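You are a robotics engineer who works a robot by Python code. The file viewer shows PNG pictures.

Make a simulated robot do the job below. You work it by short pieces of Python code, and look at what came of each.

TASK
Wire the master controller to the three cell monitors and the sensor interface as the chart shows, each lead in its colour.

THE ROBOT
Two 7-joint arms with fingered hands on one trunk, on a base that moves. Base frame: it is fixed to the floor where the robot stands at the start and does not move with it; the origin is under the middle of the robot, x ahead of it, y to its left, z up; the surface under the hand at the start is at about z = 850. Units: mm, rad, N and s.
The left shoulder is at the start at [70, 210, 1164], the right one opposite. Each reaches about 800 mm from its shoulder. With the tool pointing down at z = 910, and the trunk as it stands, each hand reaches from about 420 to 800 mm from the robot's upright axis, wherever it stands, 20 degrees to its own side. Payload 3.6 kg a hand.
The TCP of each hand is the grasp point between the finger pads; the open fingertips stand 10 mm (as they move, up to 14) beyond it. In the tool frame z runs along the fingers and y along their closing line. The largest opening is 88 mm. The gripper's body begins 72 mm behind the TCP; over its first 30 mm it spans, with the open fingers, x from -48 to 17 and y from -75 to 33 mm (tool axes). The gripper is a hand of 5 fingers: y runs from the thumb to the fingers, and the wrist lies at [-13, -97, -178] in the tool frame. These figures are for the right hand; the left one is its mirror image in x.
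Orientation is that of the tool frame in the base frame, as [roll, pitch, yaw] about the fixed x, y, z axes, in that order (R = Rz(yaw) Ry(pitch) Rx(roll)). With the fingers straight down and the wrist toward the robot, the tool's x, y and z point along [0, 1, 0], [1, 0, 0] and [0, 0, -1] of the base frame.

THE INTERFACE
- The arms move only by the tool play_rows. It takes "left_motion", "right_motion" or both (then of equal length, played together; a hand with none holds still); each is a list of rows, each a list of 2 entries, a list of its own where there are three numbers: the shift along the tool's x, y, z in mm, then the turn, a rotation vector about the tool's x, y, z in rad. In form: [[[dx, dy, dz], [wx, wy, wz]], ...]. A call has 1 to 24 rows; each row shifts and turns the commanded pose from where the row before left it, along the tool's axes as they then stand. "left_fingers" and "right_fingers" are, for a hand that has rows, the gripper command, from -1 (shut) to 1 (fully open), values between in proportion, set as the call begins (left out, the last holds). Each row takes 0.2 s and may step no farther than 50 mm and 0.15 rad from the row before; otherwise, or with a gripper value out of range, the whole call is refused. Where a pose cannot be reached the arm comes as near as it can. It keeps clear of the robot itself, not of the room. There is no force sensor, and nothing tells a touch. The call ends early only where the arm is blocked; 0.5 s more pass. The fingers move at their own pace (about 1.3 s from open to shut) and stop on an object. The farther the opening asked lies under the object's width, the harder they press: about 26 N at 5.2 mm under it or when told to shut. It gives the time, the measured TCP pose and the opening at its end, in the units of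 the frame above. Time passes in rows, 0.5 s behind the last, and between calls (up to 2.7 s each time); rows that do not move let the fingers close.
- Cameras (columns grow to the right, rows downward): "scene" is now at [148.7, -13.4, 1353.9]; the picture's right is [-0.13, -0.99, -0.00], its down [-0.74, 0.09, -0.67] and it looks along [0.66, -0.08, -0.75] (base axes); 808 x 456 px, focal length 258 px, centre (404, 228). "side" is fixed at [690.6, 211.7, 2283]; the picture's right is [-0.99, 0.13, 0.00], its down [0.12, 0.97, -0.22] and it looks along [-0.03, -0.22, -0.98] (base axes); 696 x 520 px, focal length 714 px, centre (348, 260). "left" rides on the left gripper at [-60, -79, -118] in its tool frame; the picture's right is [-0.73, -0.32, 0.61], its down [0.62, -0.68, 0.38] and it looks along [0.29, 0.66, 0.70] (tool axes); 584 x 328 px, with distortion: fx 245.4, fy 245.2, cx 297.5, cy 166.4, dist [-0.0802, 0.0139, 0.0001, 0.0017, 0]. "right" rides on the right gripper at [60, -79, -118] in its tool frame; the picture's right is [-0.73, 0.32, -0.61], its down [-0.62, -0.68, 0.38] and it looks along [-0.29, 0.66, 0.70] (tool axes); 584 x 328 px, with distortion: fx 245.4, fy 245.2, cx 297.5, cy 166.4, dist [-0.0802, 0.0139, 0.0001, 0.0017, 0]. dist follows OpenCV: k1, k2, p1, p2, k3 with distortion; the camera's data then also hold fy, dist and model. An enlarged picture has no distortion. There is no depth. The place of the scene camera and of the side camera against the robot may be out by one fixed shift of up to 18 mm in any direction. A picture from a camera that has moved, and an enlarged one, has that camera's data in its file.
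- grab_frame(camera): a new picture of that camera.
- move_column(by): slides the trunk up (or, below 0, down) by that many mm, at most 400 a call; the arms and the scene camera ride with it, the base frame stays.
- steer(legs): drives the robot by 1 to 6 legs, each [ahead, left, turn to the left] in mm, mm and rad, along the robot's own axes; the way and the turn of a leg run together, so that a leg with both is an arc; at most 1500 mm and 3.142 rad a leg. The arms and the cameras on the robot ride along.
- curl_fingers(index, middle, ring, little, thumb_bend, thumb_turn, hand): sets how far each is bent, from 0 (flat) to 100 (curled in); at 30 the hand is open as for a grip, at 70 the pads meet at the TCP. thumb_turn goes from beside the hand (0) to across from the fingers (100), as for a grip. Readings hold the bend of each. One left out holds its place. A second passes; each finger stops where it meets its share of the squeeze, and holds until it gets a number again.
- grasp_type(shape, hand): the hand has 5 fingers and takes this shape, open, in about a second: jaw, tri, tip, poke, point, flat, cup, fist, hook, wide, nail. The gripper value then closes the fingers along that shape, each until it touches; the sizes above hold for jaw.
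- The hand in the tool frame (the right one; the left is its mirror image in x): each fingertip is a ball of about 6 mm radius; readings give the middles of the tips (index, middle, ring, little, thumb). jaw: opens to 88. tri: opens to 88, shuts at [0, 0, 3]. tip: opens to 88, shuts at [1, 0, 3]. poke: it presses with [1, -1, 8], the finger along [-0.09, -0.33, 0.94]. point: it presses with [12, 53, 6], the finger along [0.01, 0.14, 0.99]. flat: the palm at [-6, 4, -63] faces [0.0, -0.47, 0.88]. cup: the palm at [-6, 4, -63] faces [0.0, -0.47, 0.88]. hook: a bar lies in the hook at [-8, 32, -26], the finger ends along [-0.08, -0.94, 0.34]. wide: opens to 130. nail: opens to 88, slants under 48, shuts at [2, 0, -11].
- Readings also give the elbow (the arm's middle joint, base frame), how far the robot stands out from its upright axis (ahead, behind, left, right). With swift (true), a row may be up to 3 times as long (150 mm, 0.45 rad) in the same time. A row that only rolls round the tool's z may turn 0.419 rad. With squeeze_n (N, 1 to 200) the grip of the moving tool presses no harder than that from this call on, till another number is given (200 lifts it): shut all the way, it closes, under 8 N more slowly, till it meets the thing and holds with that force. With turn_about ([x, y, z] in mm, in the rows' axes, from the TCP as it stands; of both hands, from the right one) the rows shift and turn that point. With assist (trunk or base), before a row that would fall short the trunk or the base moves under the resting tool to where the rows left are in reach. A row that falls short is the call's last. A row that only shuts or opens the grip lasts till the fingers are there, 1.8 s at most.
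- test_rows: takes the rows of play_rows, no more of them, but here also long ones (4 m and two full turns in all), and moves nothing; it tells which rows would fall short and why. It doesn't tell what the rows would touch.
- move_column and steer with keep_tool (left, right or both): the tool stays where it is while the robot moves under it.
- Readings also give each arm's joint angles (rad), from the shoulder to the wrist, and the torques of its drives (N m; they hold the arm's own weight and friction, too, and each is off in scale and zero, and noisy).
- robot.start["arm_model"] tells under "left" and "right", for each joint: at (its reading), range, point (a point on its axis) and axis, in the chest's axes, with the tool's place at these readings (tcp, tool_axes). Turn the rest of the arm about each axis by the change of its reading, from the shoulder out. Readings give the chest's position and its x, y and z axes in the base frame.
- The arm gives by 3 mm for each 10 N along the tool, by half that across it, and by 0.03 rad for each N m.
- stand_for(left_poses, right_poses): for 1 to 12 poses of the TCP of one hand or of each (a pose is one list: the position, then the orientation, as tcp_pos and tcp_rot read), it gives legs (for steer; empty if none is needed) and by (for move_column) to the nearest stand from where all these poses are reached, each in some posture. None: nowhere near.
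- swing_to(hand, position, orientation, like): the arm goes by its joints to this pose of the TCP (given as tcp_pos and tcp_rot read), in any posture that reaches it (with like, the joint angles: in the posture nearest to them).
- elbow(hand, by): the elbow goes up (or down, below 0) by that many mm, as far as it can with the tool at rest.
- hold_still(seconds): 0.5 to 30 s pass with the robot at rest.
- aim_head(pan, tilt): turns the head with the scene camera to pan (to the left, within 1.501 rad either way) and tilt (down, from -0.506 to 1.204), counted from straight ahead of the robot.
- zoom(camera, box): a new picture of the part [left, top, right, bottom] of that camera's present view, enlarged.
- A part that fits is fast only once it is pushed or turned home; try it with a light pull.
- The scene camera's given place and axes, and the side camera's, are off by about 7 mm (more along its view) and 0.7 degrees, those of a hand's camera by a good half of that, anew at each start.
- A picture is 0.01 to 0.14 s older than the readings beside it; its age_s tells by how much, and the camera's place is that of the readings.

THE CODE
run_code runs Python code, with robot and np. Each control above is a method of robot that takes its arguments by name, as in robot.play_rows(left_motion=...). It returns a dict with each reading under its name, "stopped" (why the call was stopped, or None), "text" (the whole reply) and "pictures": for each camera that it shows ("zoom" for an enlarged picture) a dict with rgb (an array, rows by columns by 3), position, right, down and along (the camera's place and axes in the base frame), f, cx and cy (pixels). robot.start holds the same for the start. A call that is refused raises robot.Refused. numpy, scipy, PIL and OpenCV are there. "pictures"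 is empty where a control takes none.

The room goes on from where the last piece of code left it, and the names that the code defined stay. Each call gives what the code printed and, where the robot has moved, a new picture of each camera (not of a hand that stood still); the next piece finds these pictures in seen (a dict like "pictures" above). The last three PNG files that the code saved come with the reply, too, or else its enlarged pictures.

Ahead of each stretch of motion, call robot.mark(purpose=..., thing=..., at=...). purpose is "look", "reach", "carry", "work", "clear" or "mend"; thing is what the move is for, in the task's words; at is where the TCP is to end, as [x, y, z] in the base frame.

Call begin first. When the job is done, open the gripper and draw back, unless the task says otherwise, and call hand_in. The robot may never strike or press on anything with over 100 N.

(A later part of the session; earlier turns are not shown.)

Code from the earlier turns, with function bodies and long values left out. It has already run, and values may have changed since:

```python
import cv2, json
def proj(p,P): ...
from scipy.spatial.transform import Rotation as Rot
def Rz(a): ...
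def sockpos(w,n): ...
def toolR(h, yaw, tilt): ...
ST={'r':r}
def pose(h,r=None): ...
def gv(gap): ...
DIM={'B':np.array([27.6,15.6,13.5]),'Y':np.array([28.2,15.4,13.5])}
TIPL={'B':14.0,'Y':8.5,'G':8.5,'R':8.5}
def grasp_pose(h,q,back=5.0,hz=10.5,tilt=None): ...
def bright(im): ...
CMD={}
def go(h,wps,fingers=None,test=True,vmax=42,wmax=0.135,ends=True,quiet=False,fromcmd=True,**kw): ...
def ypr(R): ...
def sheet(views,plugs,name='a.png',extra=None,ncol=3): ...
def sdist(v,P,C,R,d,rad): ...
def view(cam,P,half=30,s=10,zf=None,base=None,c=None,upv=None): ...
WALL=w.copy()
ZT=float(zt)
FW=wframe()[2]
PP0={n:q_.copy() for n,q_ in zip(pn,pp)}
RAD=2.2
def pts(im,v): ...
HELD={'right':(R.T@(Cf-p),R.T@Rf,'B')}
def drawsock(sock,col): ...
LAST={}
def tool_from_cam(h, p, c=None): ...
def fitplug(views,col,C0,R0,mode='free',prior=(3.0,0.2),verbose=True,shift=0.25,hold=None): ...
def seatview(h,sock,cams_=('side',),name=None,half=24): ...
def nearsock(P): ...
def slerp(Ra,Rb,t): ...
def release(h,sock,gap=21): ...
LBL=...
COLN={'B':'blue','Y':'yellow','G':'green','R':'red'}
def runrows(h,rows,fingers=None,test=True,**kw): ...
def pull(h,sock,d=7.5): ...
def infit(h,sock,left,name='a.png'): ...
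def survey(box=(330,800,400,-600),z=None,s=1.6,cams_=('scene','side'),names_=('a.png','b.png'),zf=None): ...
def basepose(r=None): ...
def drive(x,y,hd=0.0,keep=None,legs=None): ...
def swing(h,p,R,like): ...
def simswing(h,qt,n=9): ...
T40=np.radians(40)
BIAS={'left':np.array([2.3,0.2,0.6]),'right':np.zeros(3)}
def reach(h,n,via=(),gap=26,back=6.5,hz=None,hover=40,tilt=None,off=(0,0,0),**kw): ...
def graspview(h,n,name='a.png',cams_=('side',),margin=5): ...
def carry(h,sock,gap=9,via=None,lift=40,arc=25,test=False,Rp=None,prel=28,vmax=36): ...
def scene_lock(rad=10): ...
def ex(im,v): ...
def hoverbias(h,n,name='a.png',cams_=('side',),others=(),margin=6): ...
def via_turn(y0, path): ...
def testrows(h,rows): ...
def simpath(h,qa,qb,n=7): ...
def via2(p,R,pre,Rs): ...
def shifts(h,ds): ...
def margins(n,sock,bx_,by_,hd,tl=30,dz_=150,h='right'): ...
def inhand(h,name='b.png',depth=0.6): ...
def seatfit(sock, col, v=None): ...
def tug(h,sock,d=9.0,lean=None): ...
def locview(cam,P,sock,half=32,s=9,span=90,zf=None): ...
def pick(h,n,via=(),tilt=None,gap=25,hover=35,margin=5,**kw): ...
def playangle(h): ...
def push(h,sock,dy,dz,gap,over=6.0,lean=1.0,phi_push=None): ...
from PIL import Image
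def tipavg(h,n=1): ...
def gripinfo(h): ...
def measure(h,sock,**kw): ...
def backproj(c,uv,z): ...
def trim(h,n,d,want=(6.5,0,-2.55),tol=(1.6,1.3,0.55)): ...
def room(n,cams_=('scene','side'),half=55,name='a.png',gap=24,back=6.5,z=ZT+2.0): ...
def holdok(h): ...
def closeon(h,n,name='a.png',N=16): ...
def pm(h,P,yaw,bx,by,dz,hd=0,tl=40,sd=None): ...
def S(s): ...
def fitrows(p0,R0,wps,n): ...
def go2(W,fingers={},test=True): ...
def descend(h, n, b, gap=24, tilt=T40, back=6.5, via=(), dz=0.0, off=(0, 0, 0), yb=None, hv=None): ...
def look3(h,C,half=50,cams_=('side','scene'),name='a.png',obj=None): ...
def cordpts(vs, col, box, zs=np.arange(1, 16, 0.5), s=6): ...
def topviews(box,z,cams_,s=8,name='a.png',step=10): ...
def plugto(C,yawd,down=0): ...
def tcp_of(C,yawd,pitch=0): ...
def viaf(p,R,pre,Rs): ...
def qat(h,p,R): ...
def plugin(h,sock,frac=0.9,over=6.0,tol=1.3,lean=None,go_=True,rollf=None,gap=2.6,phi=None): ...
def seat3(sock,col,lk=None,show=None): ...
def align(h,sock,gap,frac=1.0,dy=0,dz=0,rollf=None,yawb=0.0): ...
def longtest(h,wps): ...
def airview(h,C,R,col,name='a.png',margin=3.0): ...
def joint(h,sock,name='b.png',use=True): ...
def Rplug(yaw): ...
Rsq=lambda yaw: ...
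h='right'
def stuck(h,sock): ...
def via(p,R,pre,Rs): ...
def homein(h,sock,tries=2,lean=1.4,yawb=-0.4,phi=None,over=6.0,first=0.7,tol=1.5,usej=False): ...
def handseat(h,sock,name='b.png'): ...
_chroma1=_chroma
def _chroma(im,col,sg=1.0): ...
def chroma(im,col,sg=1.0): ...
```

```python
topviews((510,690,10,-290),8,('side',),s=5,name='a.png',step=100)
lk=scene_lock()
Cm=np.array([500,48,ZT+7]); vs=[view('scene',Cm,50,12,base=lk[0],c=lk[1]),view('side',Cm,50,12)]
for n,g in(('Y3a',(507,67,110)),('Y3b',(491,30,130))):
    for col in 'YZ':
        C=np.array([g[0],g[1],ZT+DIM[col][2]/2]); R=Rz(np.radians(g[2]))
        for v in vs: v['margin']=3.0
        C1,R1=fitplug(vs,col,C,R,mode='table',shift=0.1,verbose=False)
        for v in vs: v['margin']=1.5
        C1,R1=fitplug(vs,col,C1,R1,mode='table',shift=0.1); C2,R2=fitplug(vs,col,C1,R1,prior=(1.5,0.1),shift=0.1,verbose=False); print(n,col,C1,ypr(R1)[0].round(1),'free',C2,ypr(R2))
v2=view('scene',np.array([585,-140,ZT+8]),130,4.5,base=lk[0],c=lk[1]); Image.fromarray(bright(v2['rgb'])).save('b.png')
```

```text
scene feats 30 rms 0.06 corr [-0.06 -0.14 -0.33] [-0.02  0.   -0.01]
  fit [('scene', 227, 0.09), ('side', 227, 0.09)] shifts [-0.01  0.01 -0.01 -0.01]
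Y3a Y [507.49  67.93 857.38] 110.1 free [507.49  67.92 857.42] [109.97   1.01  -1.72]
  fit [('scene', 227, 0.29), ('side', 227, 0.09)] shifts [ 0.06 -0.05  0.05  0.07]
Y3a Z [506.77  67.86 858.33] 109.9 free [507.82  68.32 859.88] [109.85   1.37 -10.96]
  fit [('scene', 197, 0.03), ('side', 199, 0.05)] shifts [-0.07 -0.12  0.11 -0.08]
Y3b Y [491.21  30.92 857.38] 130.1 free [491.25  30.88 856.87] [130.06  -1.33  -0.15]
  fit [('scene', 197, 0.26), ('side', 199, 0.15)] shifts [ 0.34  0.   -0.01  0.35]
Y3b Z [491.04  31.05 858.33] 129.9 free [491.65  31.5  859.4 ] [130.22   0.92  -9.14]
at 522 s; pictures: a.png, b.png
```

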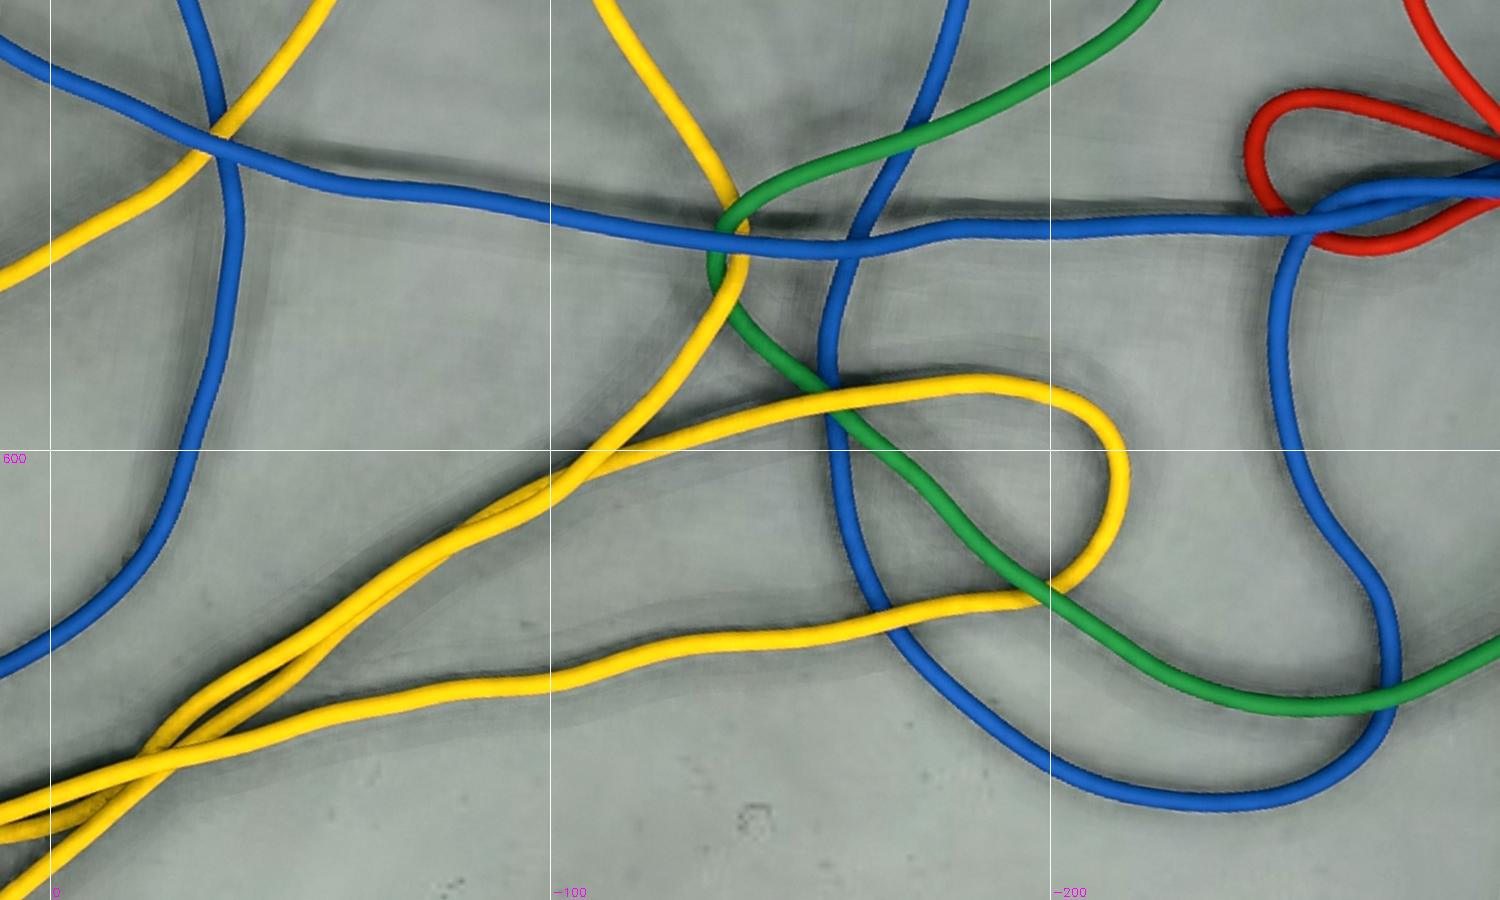

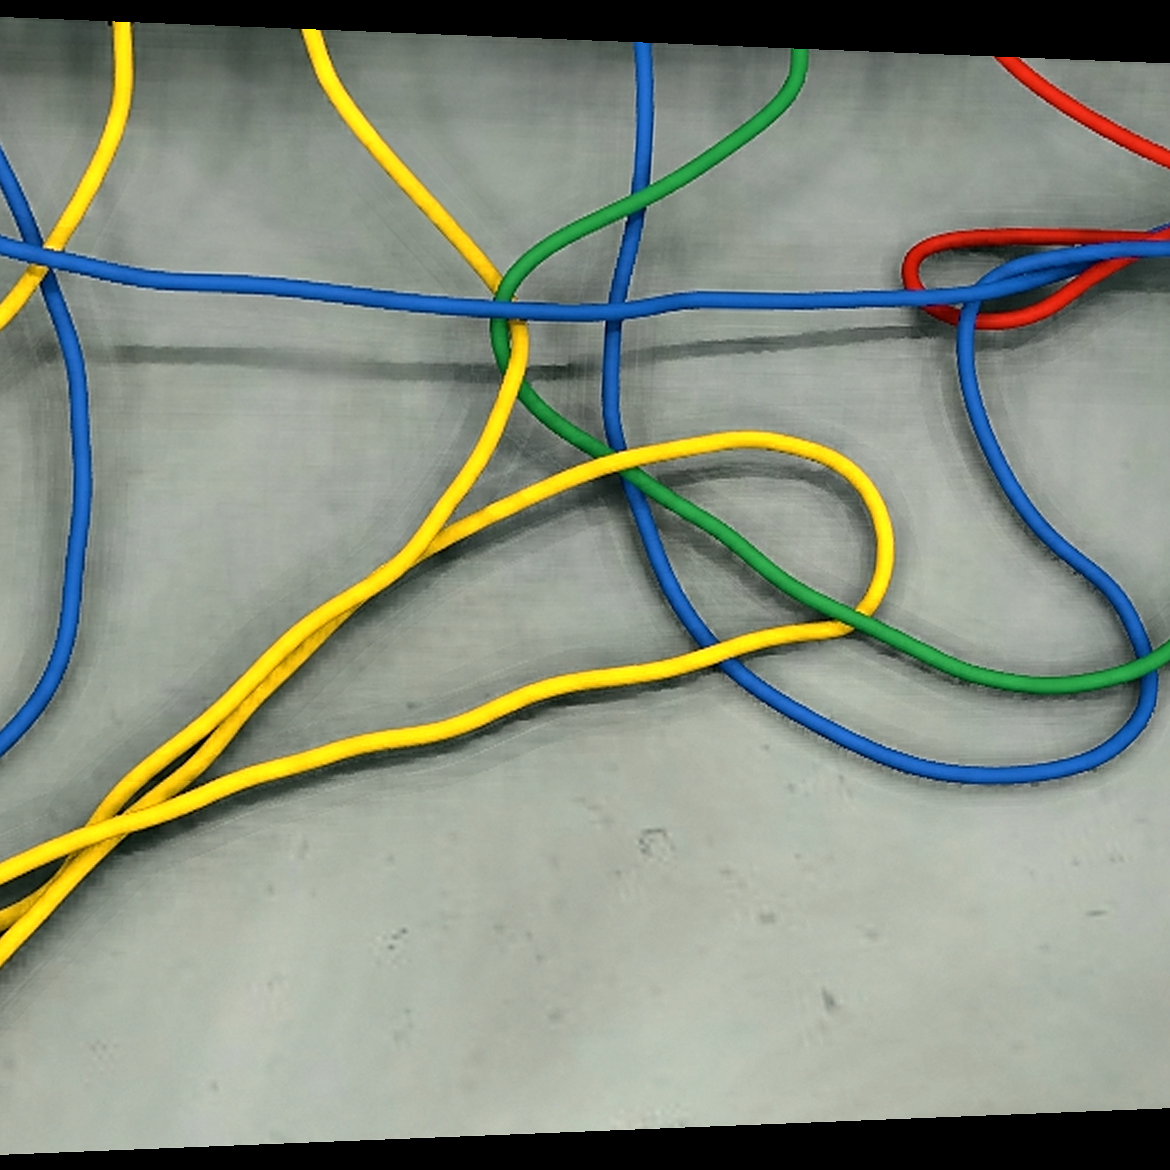

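```python
PP0['Y3a']=np.array([507.49,67.93,np.radians(110.1)]); PP0['Y3b']=np.array([491.21,30.92,np.radians(130.1)])
shifts(h,[[-0.5,-1.6,0],[-6.0,-0.8,0]])
q=PP0['Y3a']; Rg=toolR(h,q[2]+np.radians(1.5),T40); Pg,_=grasp_pose(h,q,5.0,8.7,T40)
via=release(h,'SA'); p1,R1=via[-1]
robot.mark(purpose='reach',thing='plug of the yellow lead',at=Pg.tolist())
wps=via+[(np.array([620,-300,965.]),slerp(R1,Rg,0.35)),(np.array([520,30,930.]),slerp(R1,Rg,0.9)),(Pg+[0,0,26],Rg)]
print(longtest(h,wps+[(Pg,Rg)])[0])
go(h,wps,fingers=gv(22.5),vmax=45)
b=hoverbias(h,'Y3a')
lk=scene_lock(); seat3('SA','G',lk); seat3('SL','R',lk); seatfit('SA','G'); seatfit('SL','R')
```

```text
right pos [716.2, -456.3, 903.9] gap 11.3 q [0.635, 0.302, 0.379, 0.838, -0.515, -0.939, 1.583] stopped None base [106.7, 84.7, 0.006] chest [106.8, 86.8, 1313.8]
  give [-0.25  0.89  0.25] torques [14.35, 6.41, -0.66, 6.2, -0.28, 1.28, 0.41] tips [1.2, 10.1, 2.4] [0.4, -11.9, 2.0]
released gap 22.0 [718.0, -457.3, 905.5]
every row is in reach
right pos [509.3, 65.4, 884.6] gap 23.9 q [-0.047, 0.25, -0.332, 1.798, 0.874, -0.997, 0.079] stopped None base [106.5, 84.6, 0.006] chest [105.8, 88.2, 1314.9]
  err [ 0.09  2.17 -0.38] [ 0.07 -0.05 -0.1 ] 19 rows
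  fit [('right', 82, 0.08)] shifts [-0. -0.]
  true TCP - cmd [1.69 0.93 0.89]  dyaw 0.40034456672742635
  scene feats 34 rms 0.06 corr [ 0.04 -0.2  -0.22] [-0.02 -0.   -0.01]
SA front face vs socket [-0.22  1.01  0.03] ypr [-1.    1.27  0.76]
SL front face vs socket [-0.39  1.49  0.28] ypr [-2.98 -1.03  1.58]
  seat SA: out by -0.01 mm, side 1.64, skew -0.3 deg (323 pts)
  seat SL: out by 0.22 mm, side 2.84, skew -3.3 deg (327 pts)
at 528 s; pictures: scene, right, side, a.png
```

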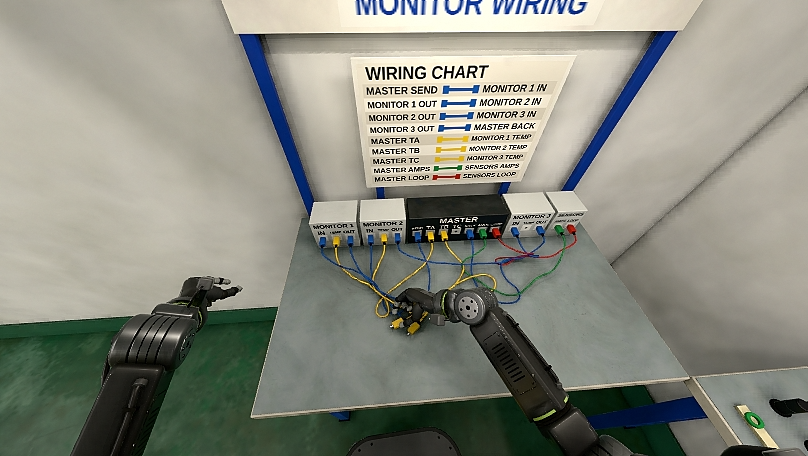

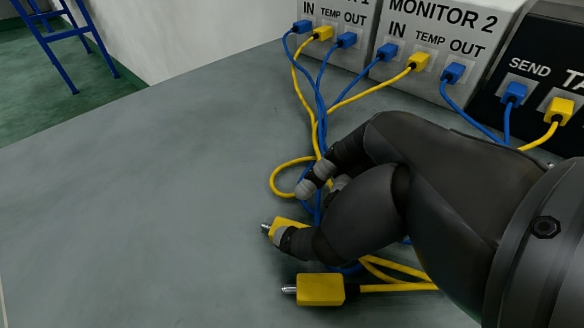

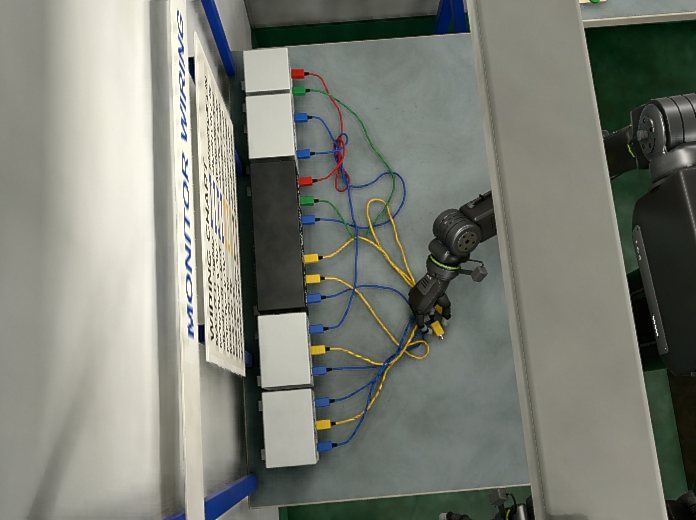

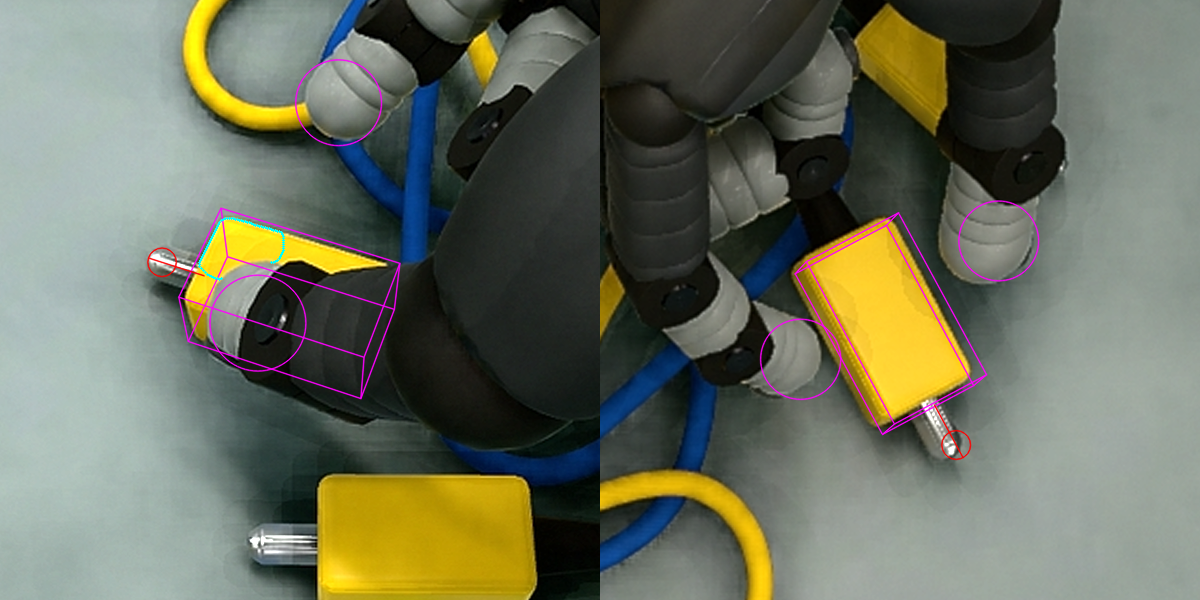

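```python
descend(h,'Y3a',np.array([1.5,1.2,0.6]),gap=None,yb=np.radians(1.5),dz=-0.6,back=5.2,off=(0,-0.8,0),hv=15)
d=graspview(h,'Y3a')
```

```text
right pos [510.3, 63.8, 859.2] gap 24.3 q [-0.051, 0.23, -0.326, 1.707, 0.906, -0.946, -0.01] stopped None base [106.5, 84.6, 0.006] chest [105.9, 88.3, 1314.5]
  fit [('right', 190, 0.06)] shifts [-0.  0.]
  plug in tool [ 3.08 -1.22  4.82] | plug minus TCP (plug axes) [ 5.43  1.33 -1.71] | seen minus known [-1.34 -0.29  0.46] dyaw 0.5
at 530 s; pictures: scene, right, side, a.png
```

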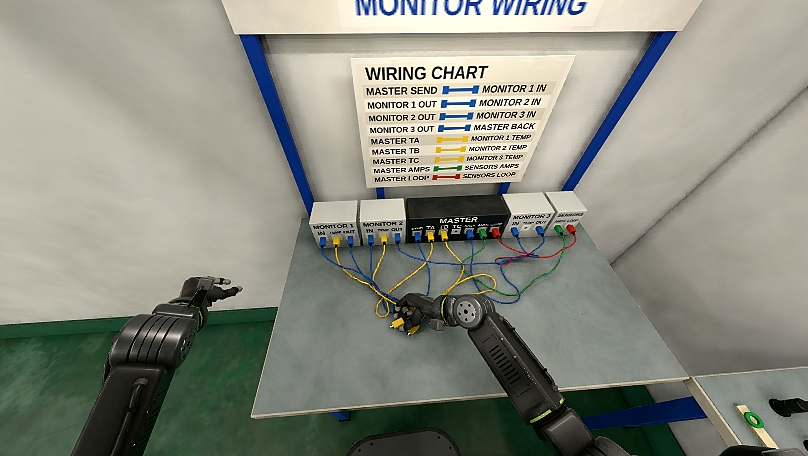

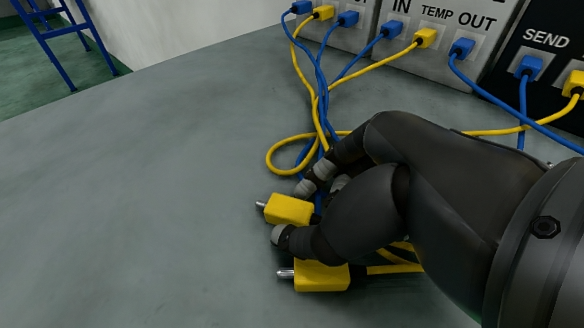

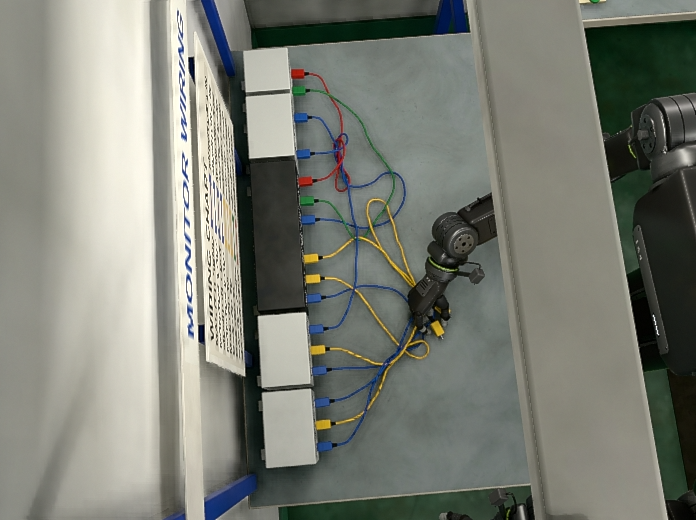

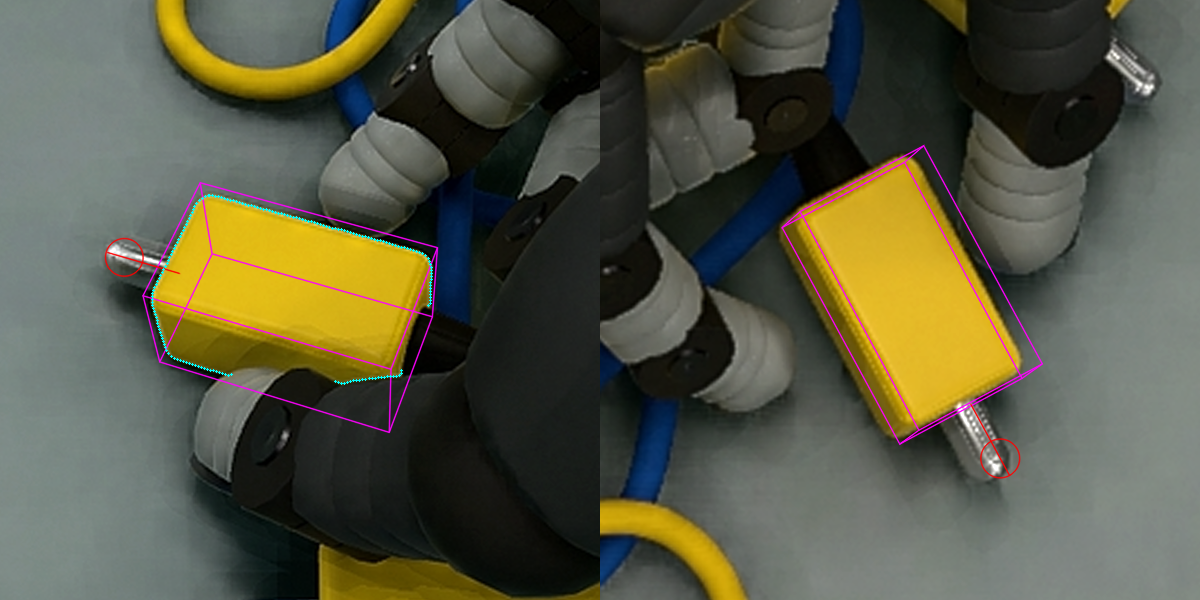

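```python
closeon(h,'Y3a',name='b.png',N=23)
```

```text
gap 5.1 tips [0.0, 10.2, 4.5] [1.0, -11.6, 3.4] pos [509.3, 64.0, 859.1] None
  fit [('right', 179, 0.04)] shifts [0. 0.]
  held [2.52 0.11 5.42] was [ 3.08 -1.22  4.82] turned [ 2.94  0.38 -1.76]
  tips in plug axes: index [ -2.07 -10.21  -0.65] thumb [-2.97 11.61  0.16] play 3.0 gap 5.1
at 531 s; pictures: scene, right, side, b.png
```

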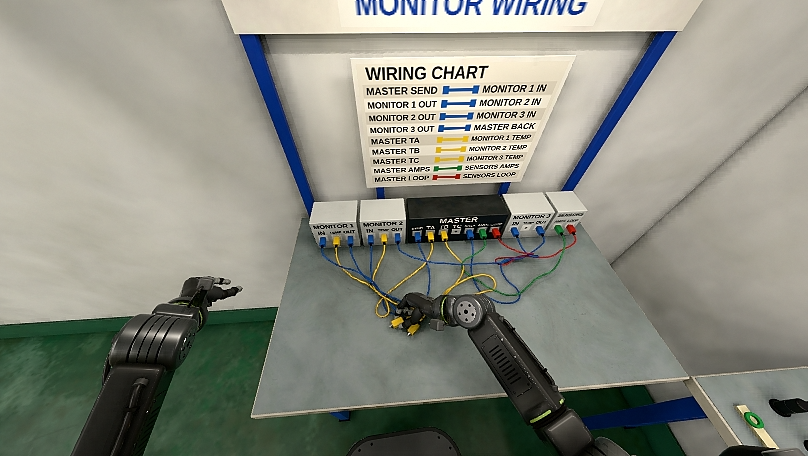

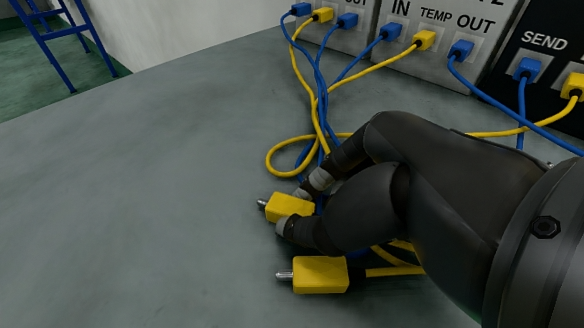

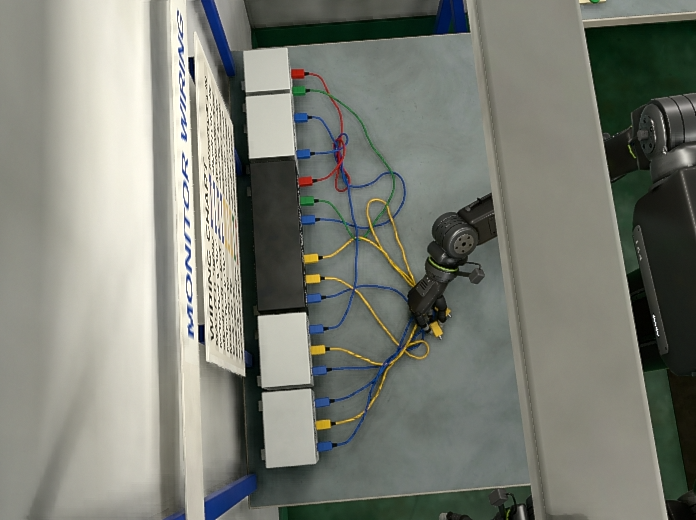

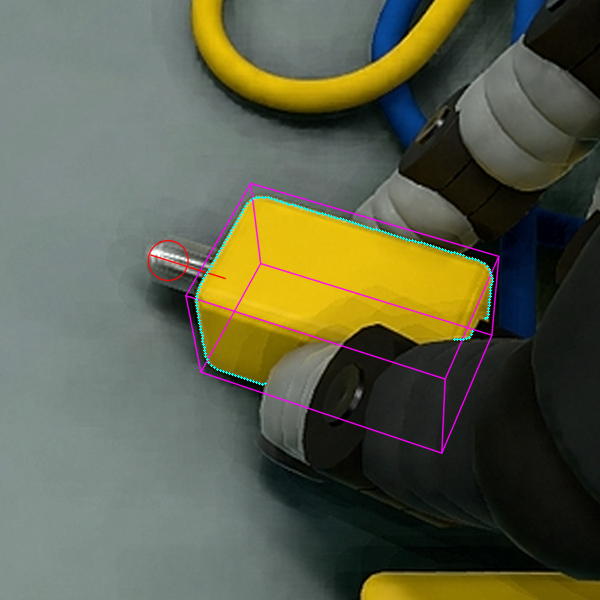

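```python
holdok(h)
def via(p,R,pre,Rs):
    return [(p+[6,-2,36],R),(np.array([578,22,938.]),slerp(R,Rs,0.42)),(np.array([618,-100,948.]),slerp(R,Rs,0.82)),(np.array([630,-250,945.]),Rs),(np.array([650,-345,930.]),Rs)]
BIAS['right']=np.array([1.0,1.2,0.6])
rows=carry(h,'M3T',gap=8,via=via,prel=18,vmax=36,test=True); print(len(rows)); runrows(h,rows)
e,a=measure(h,'M3T',prior=(1.2,0.14),margin=3.5,depth=0.5); print(ST['r']['right_fingertips'][0],ST['r']['right_fingertips'][4])
```

```text
28
right pos [703.9, -355.2, 903.8] gap 0.1 q [0.286, 0.258, 0.105, 1.309, -0.49, -0.949, 1.871] stopped None base [106.5, 84.7, 0.006] chest [107.0, 87.4, 1313.5]
   right wall feats 7 7 rms 0.06 corr [-0.97 -0.4   0.7 ] [ 0.01 -0.11 -0.01]
  as held: [-7.91  0.07 -0.14] [ 0.18 -0.02  0.24]
  fit [('right', 82, 0.14)] shifts [-0. -0.]
  TIP vs socket [-12.25   4.84  -1.92] ypr [ 5.2  -2.43  1.63] | moved in hand [-4.85 -3.   -0.68] turned [ 1.5  -2.33  5.06]
  tips in plug axes: index [0.02 9.68 9.59] thumb [-6.99 -7.49  5.42] play 0.1 gap 0.1
[3.7, -12.0, -3.4] [-4.4, 5.2, -3.3]
at 538 s; pictures: scene, right, side, a.png
```

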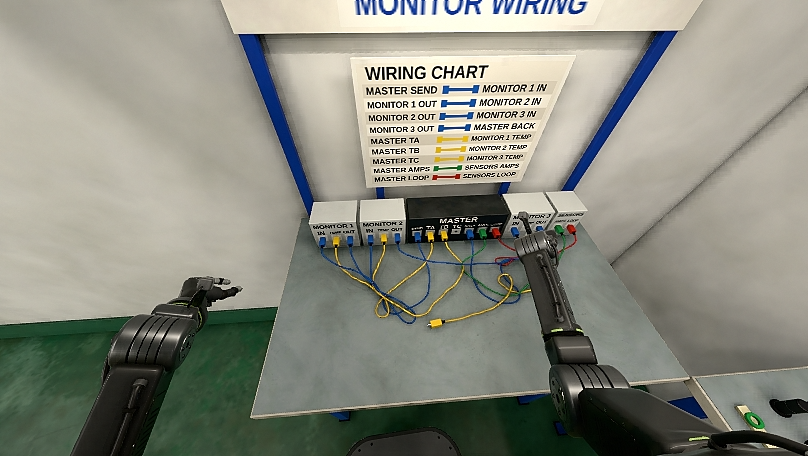

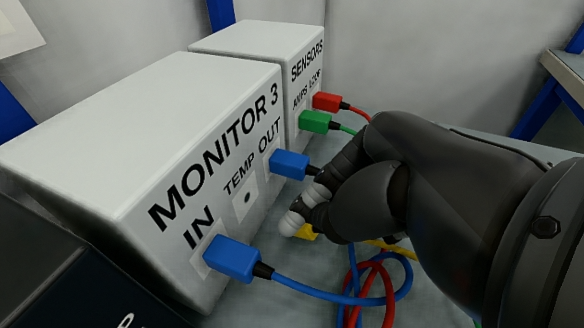

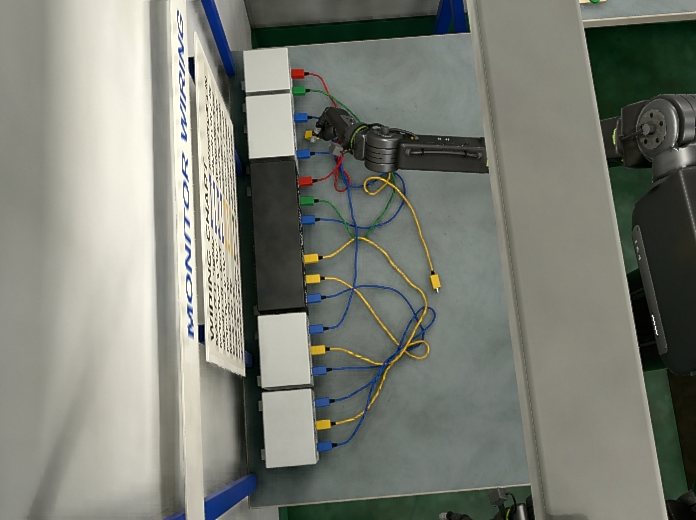

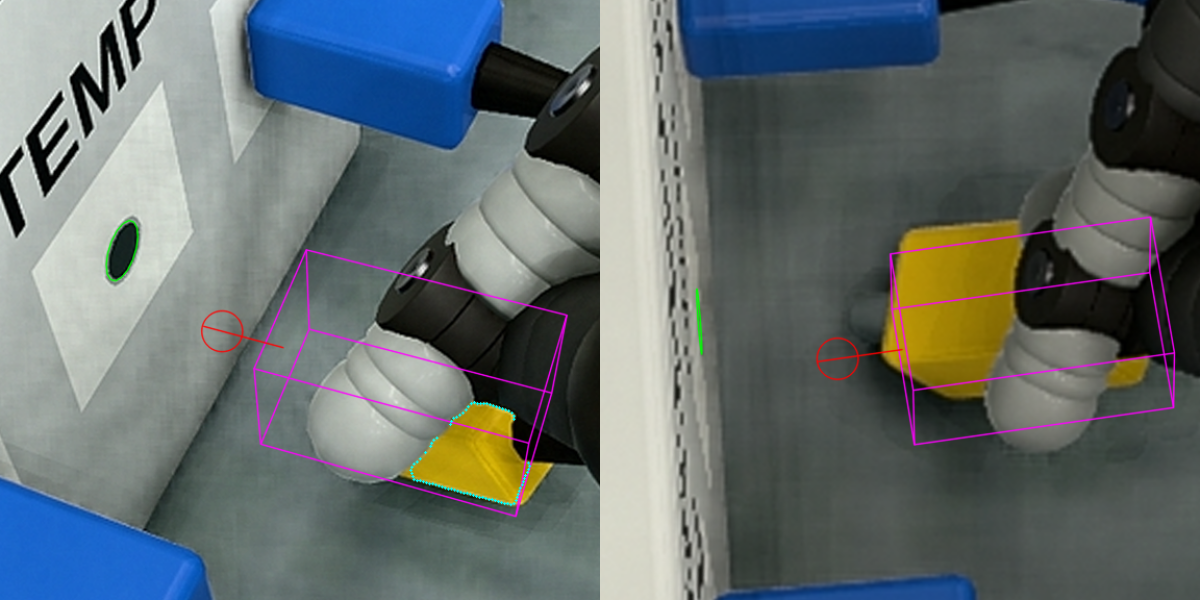

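```python
HELD.pop(h,None); p,R=CMD[h]
robot.mark(purpose='mend',thing='yellow plug that slipped',at=[615,-357,975])
go(h,[(p+[-10,0,25],R),(np.array([615,-357,975.]),R)],fingers=gv(23),vmax=35)
lk=scene_lock(); C=np.array([700,-357,865.])
vs=[view(h,C,60,5,zf=2.5),view('side',C,60,5),view('scene',C,60,5,base=lk[0],c=lk[1])]
Image.fromarray(np.hstack([bright(v['rgb'])[:600,:600] for v in vs])).save('a.png')
o=survey(box=(440,780,60,-520),s=2.4,cams_=('side',),names_=('b.png',))
```

```text
right pos [615.9, -356.2, 976.4] gap 22.8 q [0.007, 0.312, 0.199, 1.868, -0.325, -1.223, 1.721] stopped None base [106.5, 84.7, 0.006] chest [106.4, 87.3, 1313.7]
  err [0.9 0.8 1.4] [0.14 0.12 0.14] 5 rows
  scene feats 33 rms 0.06 corr [ 0.04 -0.18 -0.4 ] [-0.01 -0.   -0.01]
at 540 s; pictures: scene, right, side, a.png, b.png
```

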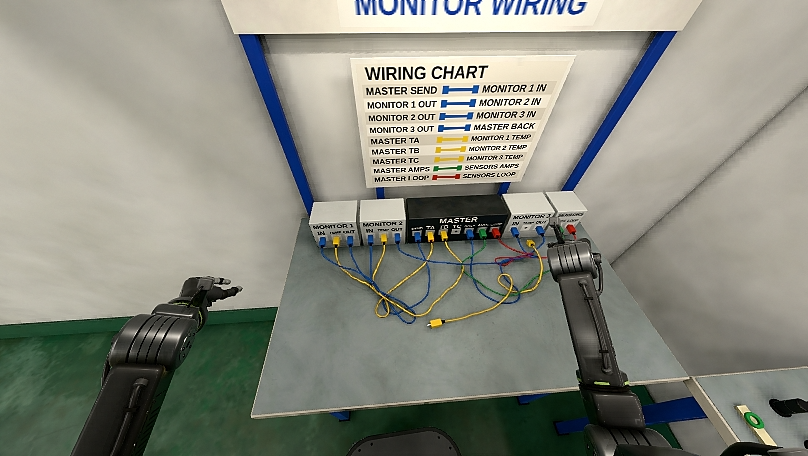

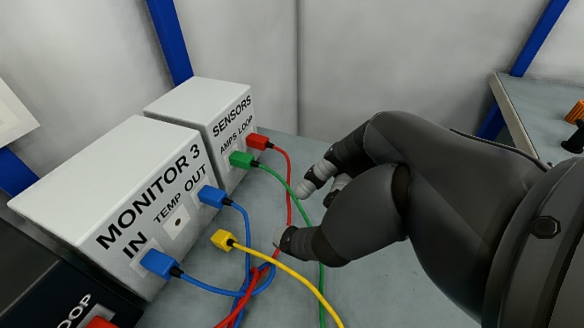

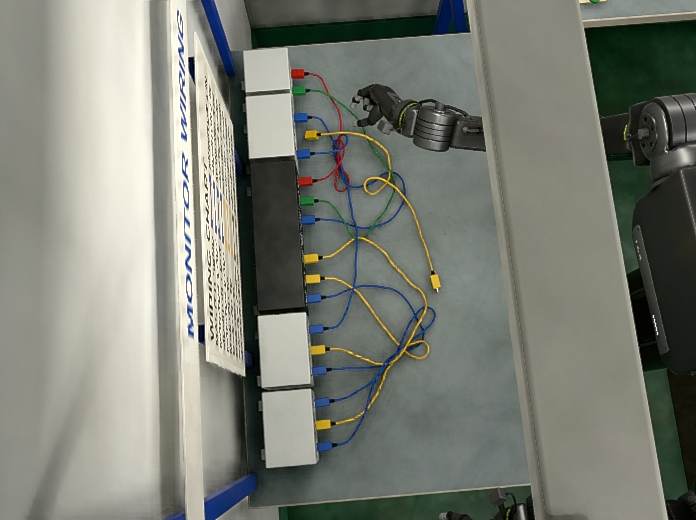

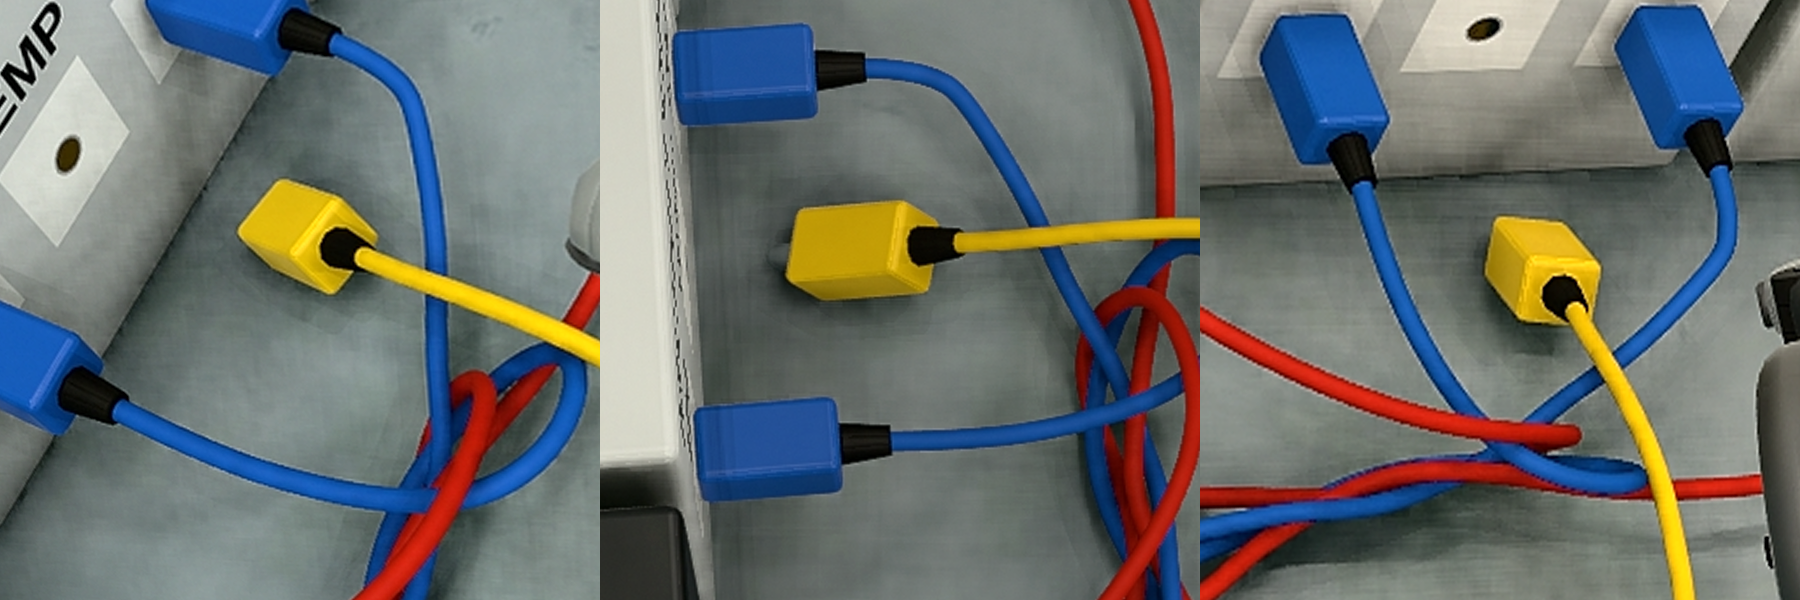

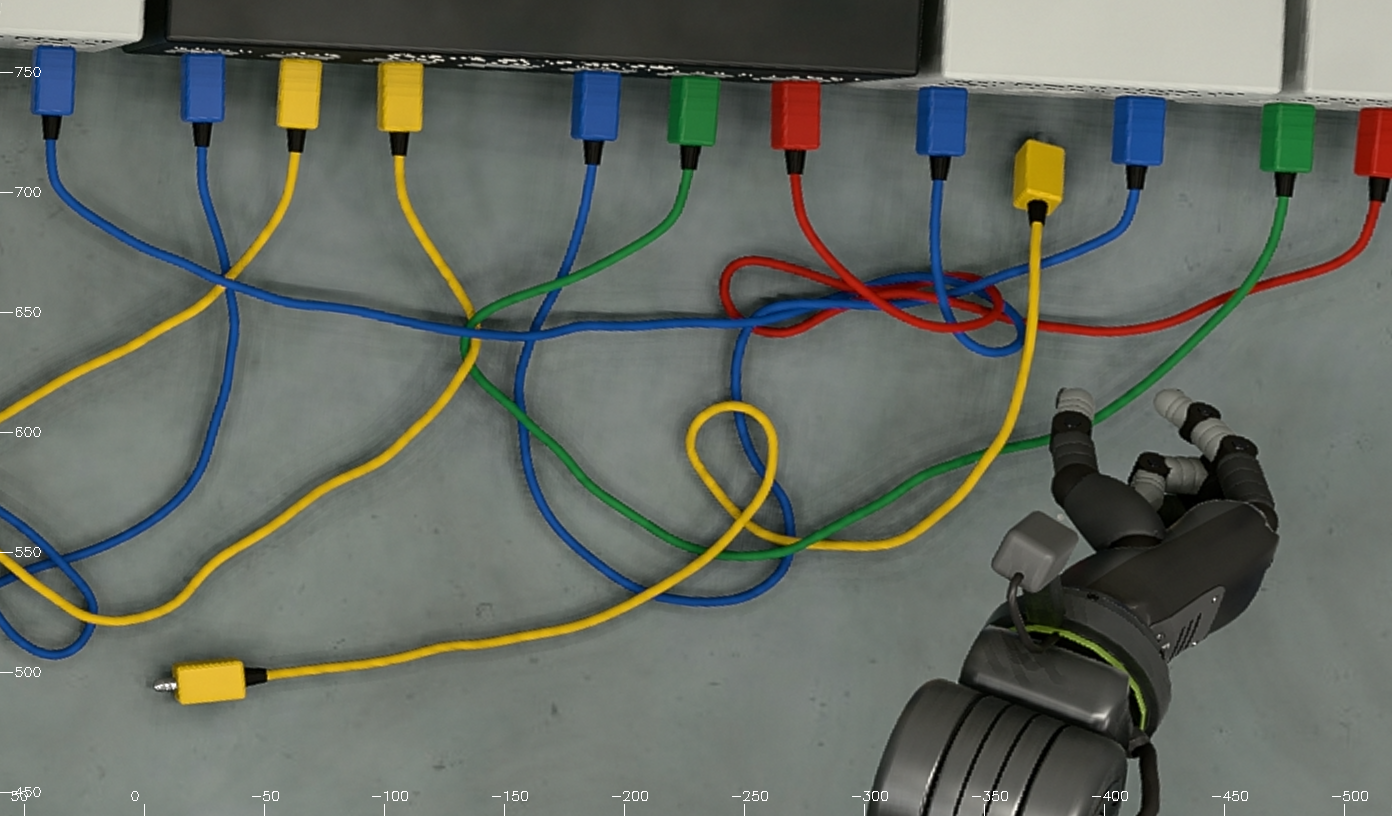

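```python
C=np.array([707,-362,868.]); best=None
vs=[view('side',C,30,10),view('scene',C,30,10,base=lk[0],c=lk[1]),locview(h,C,'M3T',half=30,s=10,zf=3)]
for roll in (-25,0,25,65,90,115):
    R=Rz(np.radians(-3))@Rot.from_euler('y',30,degrees=True).as_matrix()@Rot.from_euler('x',roll,degrees=True).as_matrix()
    for v in vs: v['margin']=7
    C1,R1=fitplug(vs,'Y',C,R,prior=(5,0.3),verbose=False,shift=0.4)
    for v in vs: v['margin']=1.5
    C1,R1=fitplug(vs,'Y',C1,R1,prior=(2,0.2),shift=0.4); sc=sum(np.median(abs(sdist(v,v['P'],C1,R1,DIM['Y'],RAD))) for v in vs[1:]); print(roll,C1,ypr(R1),round(sc,2))
    if best is None or sc<best[0]: best=(sc,C1,R1)
_,PC,PR=best; sheet(vs,[(PC,PR,'Y')],'a.png',extra=pts)
p,R=pose(h); P=p+R@[0,0,-25]
hv=[view('side',P,60,6),view('scene',P,60,6,base=lk[0],c=lk[1]),view(h,P,60,6,zf=1.5)]
def ex(im,v):
    for y in(-40,-20,0,20,40):
        for z in (0,-20,-40):
            u=proj(v,p+R@[0,y,z]); cv2.circle(im,tuple(np.int32(u).ravel()),3,(0,255,255) if z==0 else (255,0,255) if z==-20 else (255,128,0),-1)
ims=[]
for v in hv: im=bright(v['rgb']).copy(); ex(im,v); ims.append(im[:720,:720])
Image.fromarray(np.hstack([ims[0],ims[2]])).save('b.png')
```

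```text
right wall feats 7 7 rms 0.05 corr [-0.63  0.7  -0.15] [-0.   -0.11  0.  ]
  fit [('side', 247, 0.04), ('scene', 185, 0.04), ('right', 171, 0.04)] shifts [-0.21 -0.67 -0.32  0.18 -0.15  0.35]
-25 [ 706.4  -369.53  864.35] [-17.76  32.55  -3.94] 0.66
  fit [('side', 247, 0.04), ('scene', 185, 0.04), ('right', 171, 0.04)] shifts [-0.21 -0.67 -0.32  0.18 -0.15  0.35]
0 [ 706.39 -369.53  864.36] [-17.76  32.55  -3.95] 0.66
  fit [('side', 247, 0.04), ('scene', 185, 0.04), ('right', 171, 0.04)] shifts [-0.21 -0.67 -0.32  0.18 -0.15  0.35]
25 [ 706.39 -369.53  864.35] [-17.76  32.55  -3.95] 0.66
  fit [('side', 247, 0.08), ('scene', 185, 0.22), ('right', 171, 0.15)] shifts [ 0.04 -0.64 -0.14  0.19 -0.34  0.32]
65 [ 706.02 -369.2   864.99] [-17.35  32.69  96.71] 0.79
  fit [('side', 247, 0.07), ('scene', 185, 0.22), ('right', 171, 0.14)] shifts [-0.06 -0.65 -0.15  0.24 -0.3   0.31]
90 [ 706.12 -369.33  864.75] [-17.34  32.66  96.81] 0.81
  fit [('side', 247, 0.07), ('scene', 185, 0.22), ('right', 171, 0.14)] shifts [-0.06 -0.65 -0.15  0.25 -0.3   0.31]
115 [ 706.12 -369.33  864.75] [-17.34  32.66  96.81] 0.81
at 540 s; pictures: a.png, b.png
```

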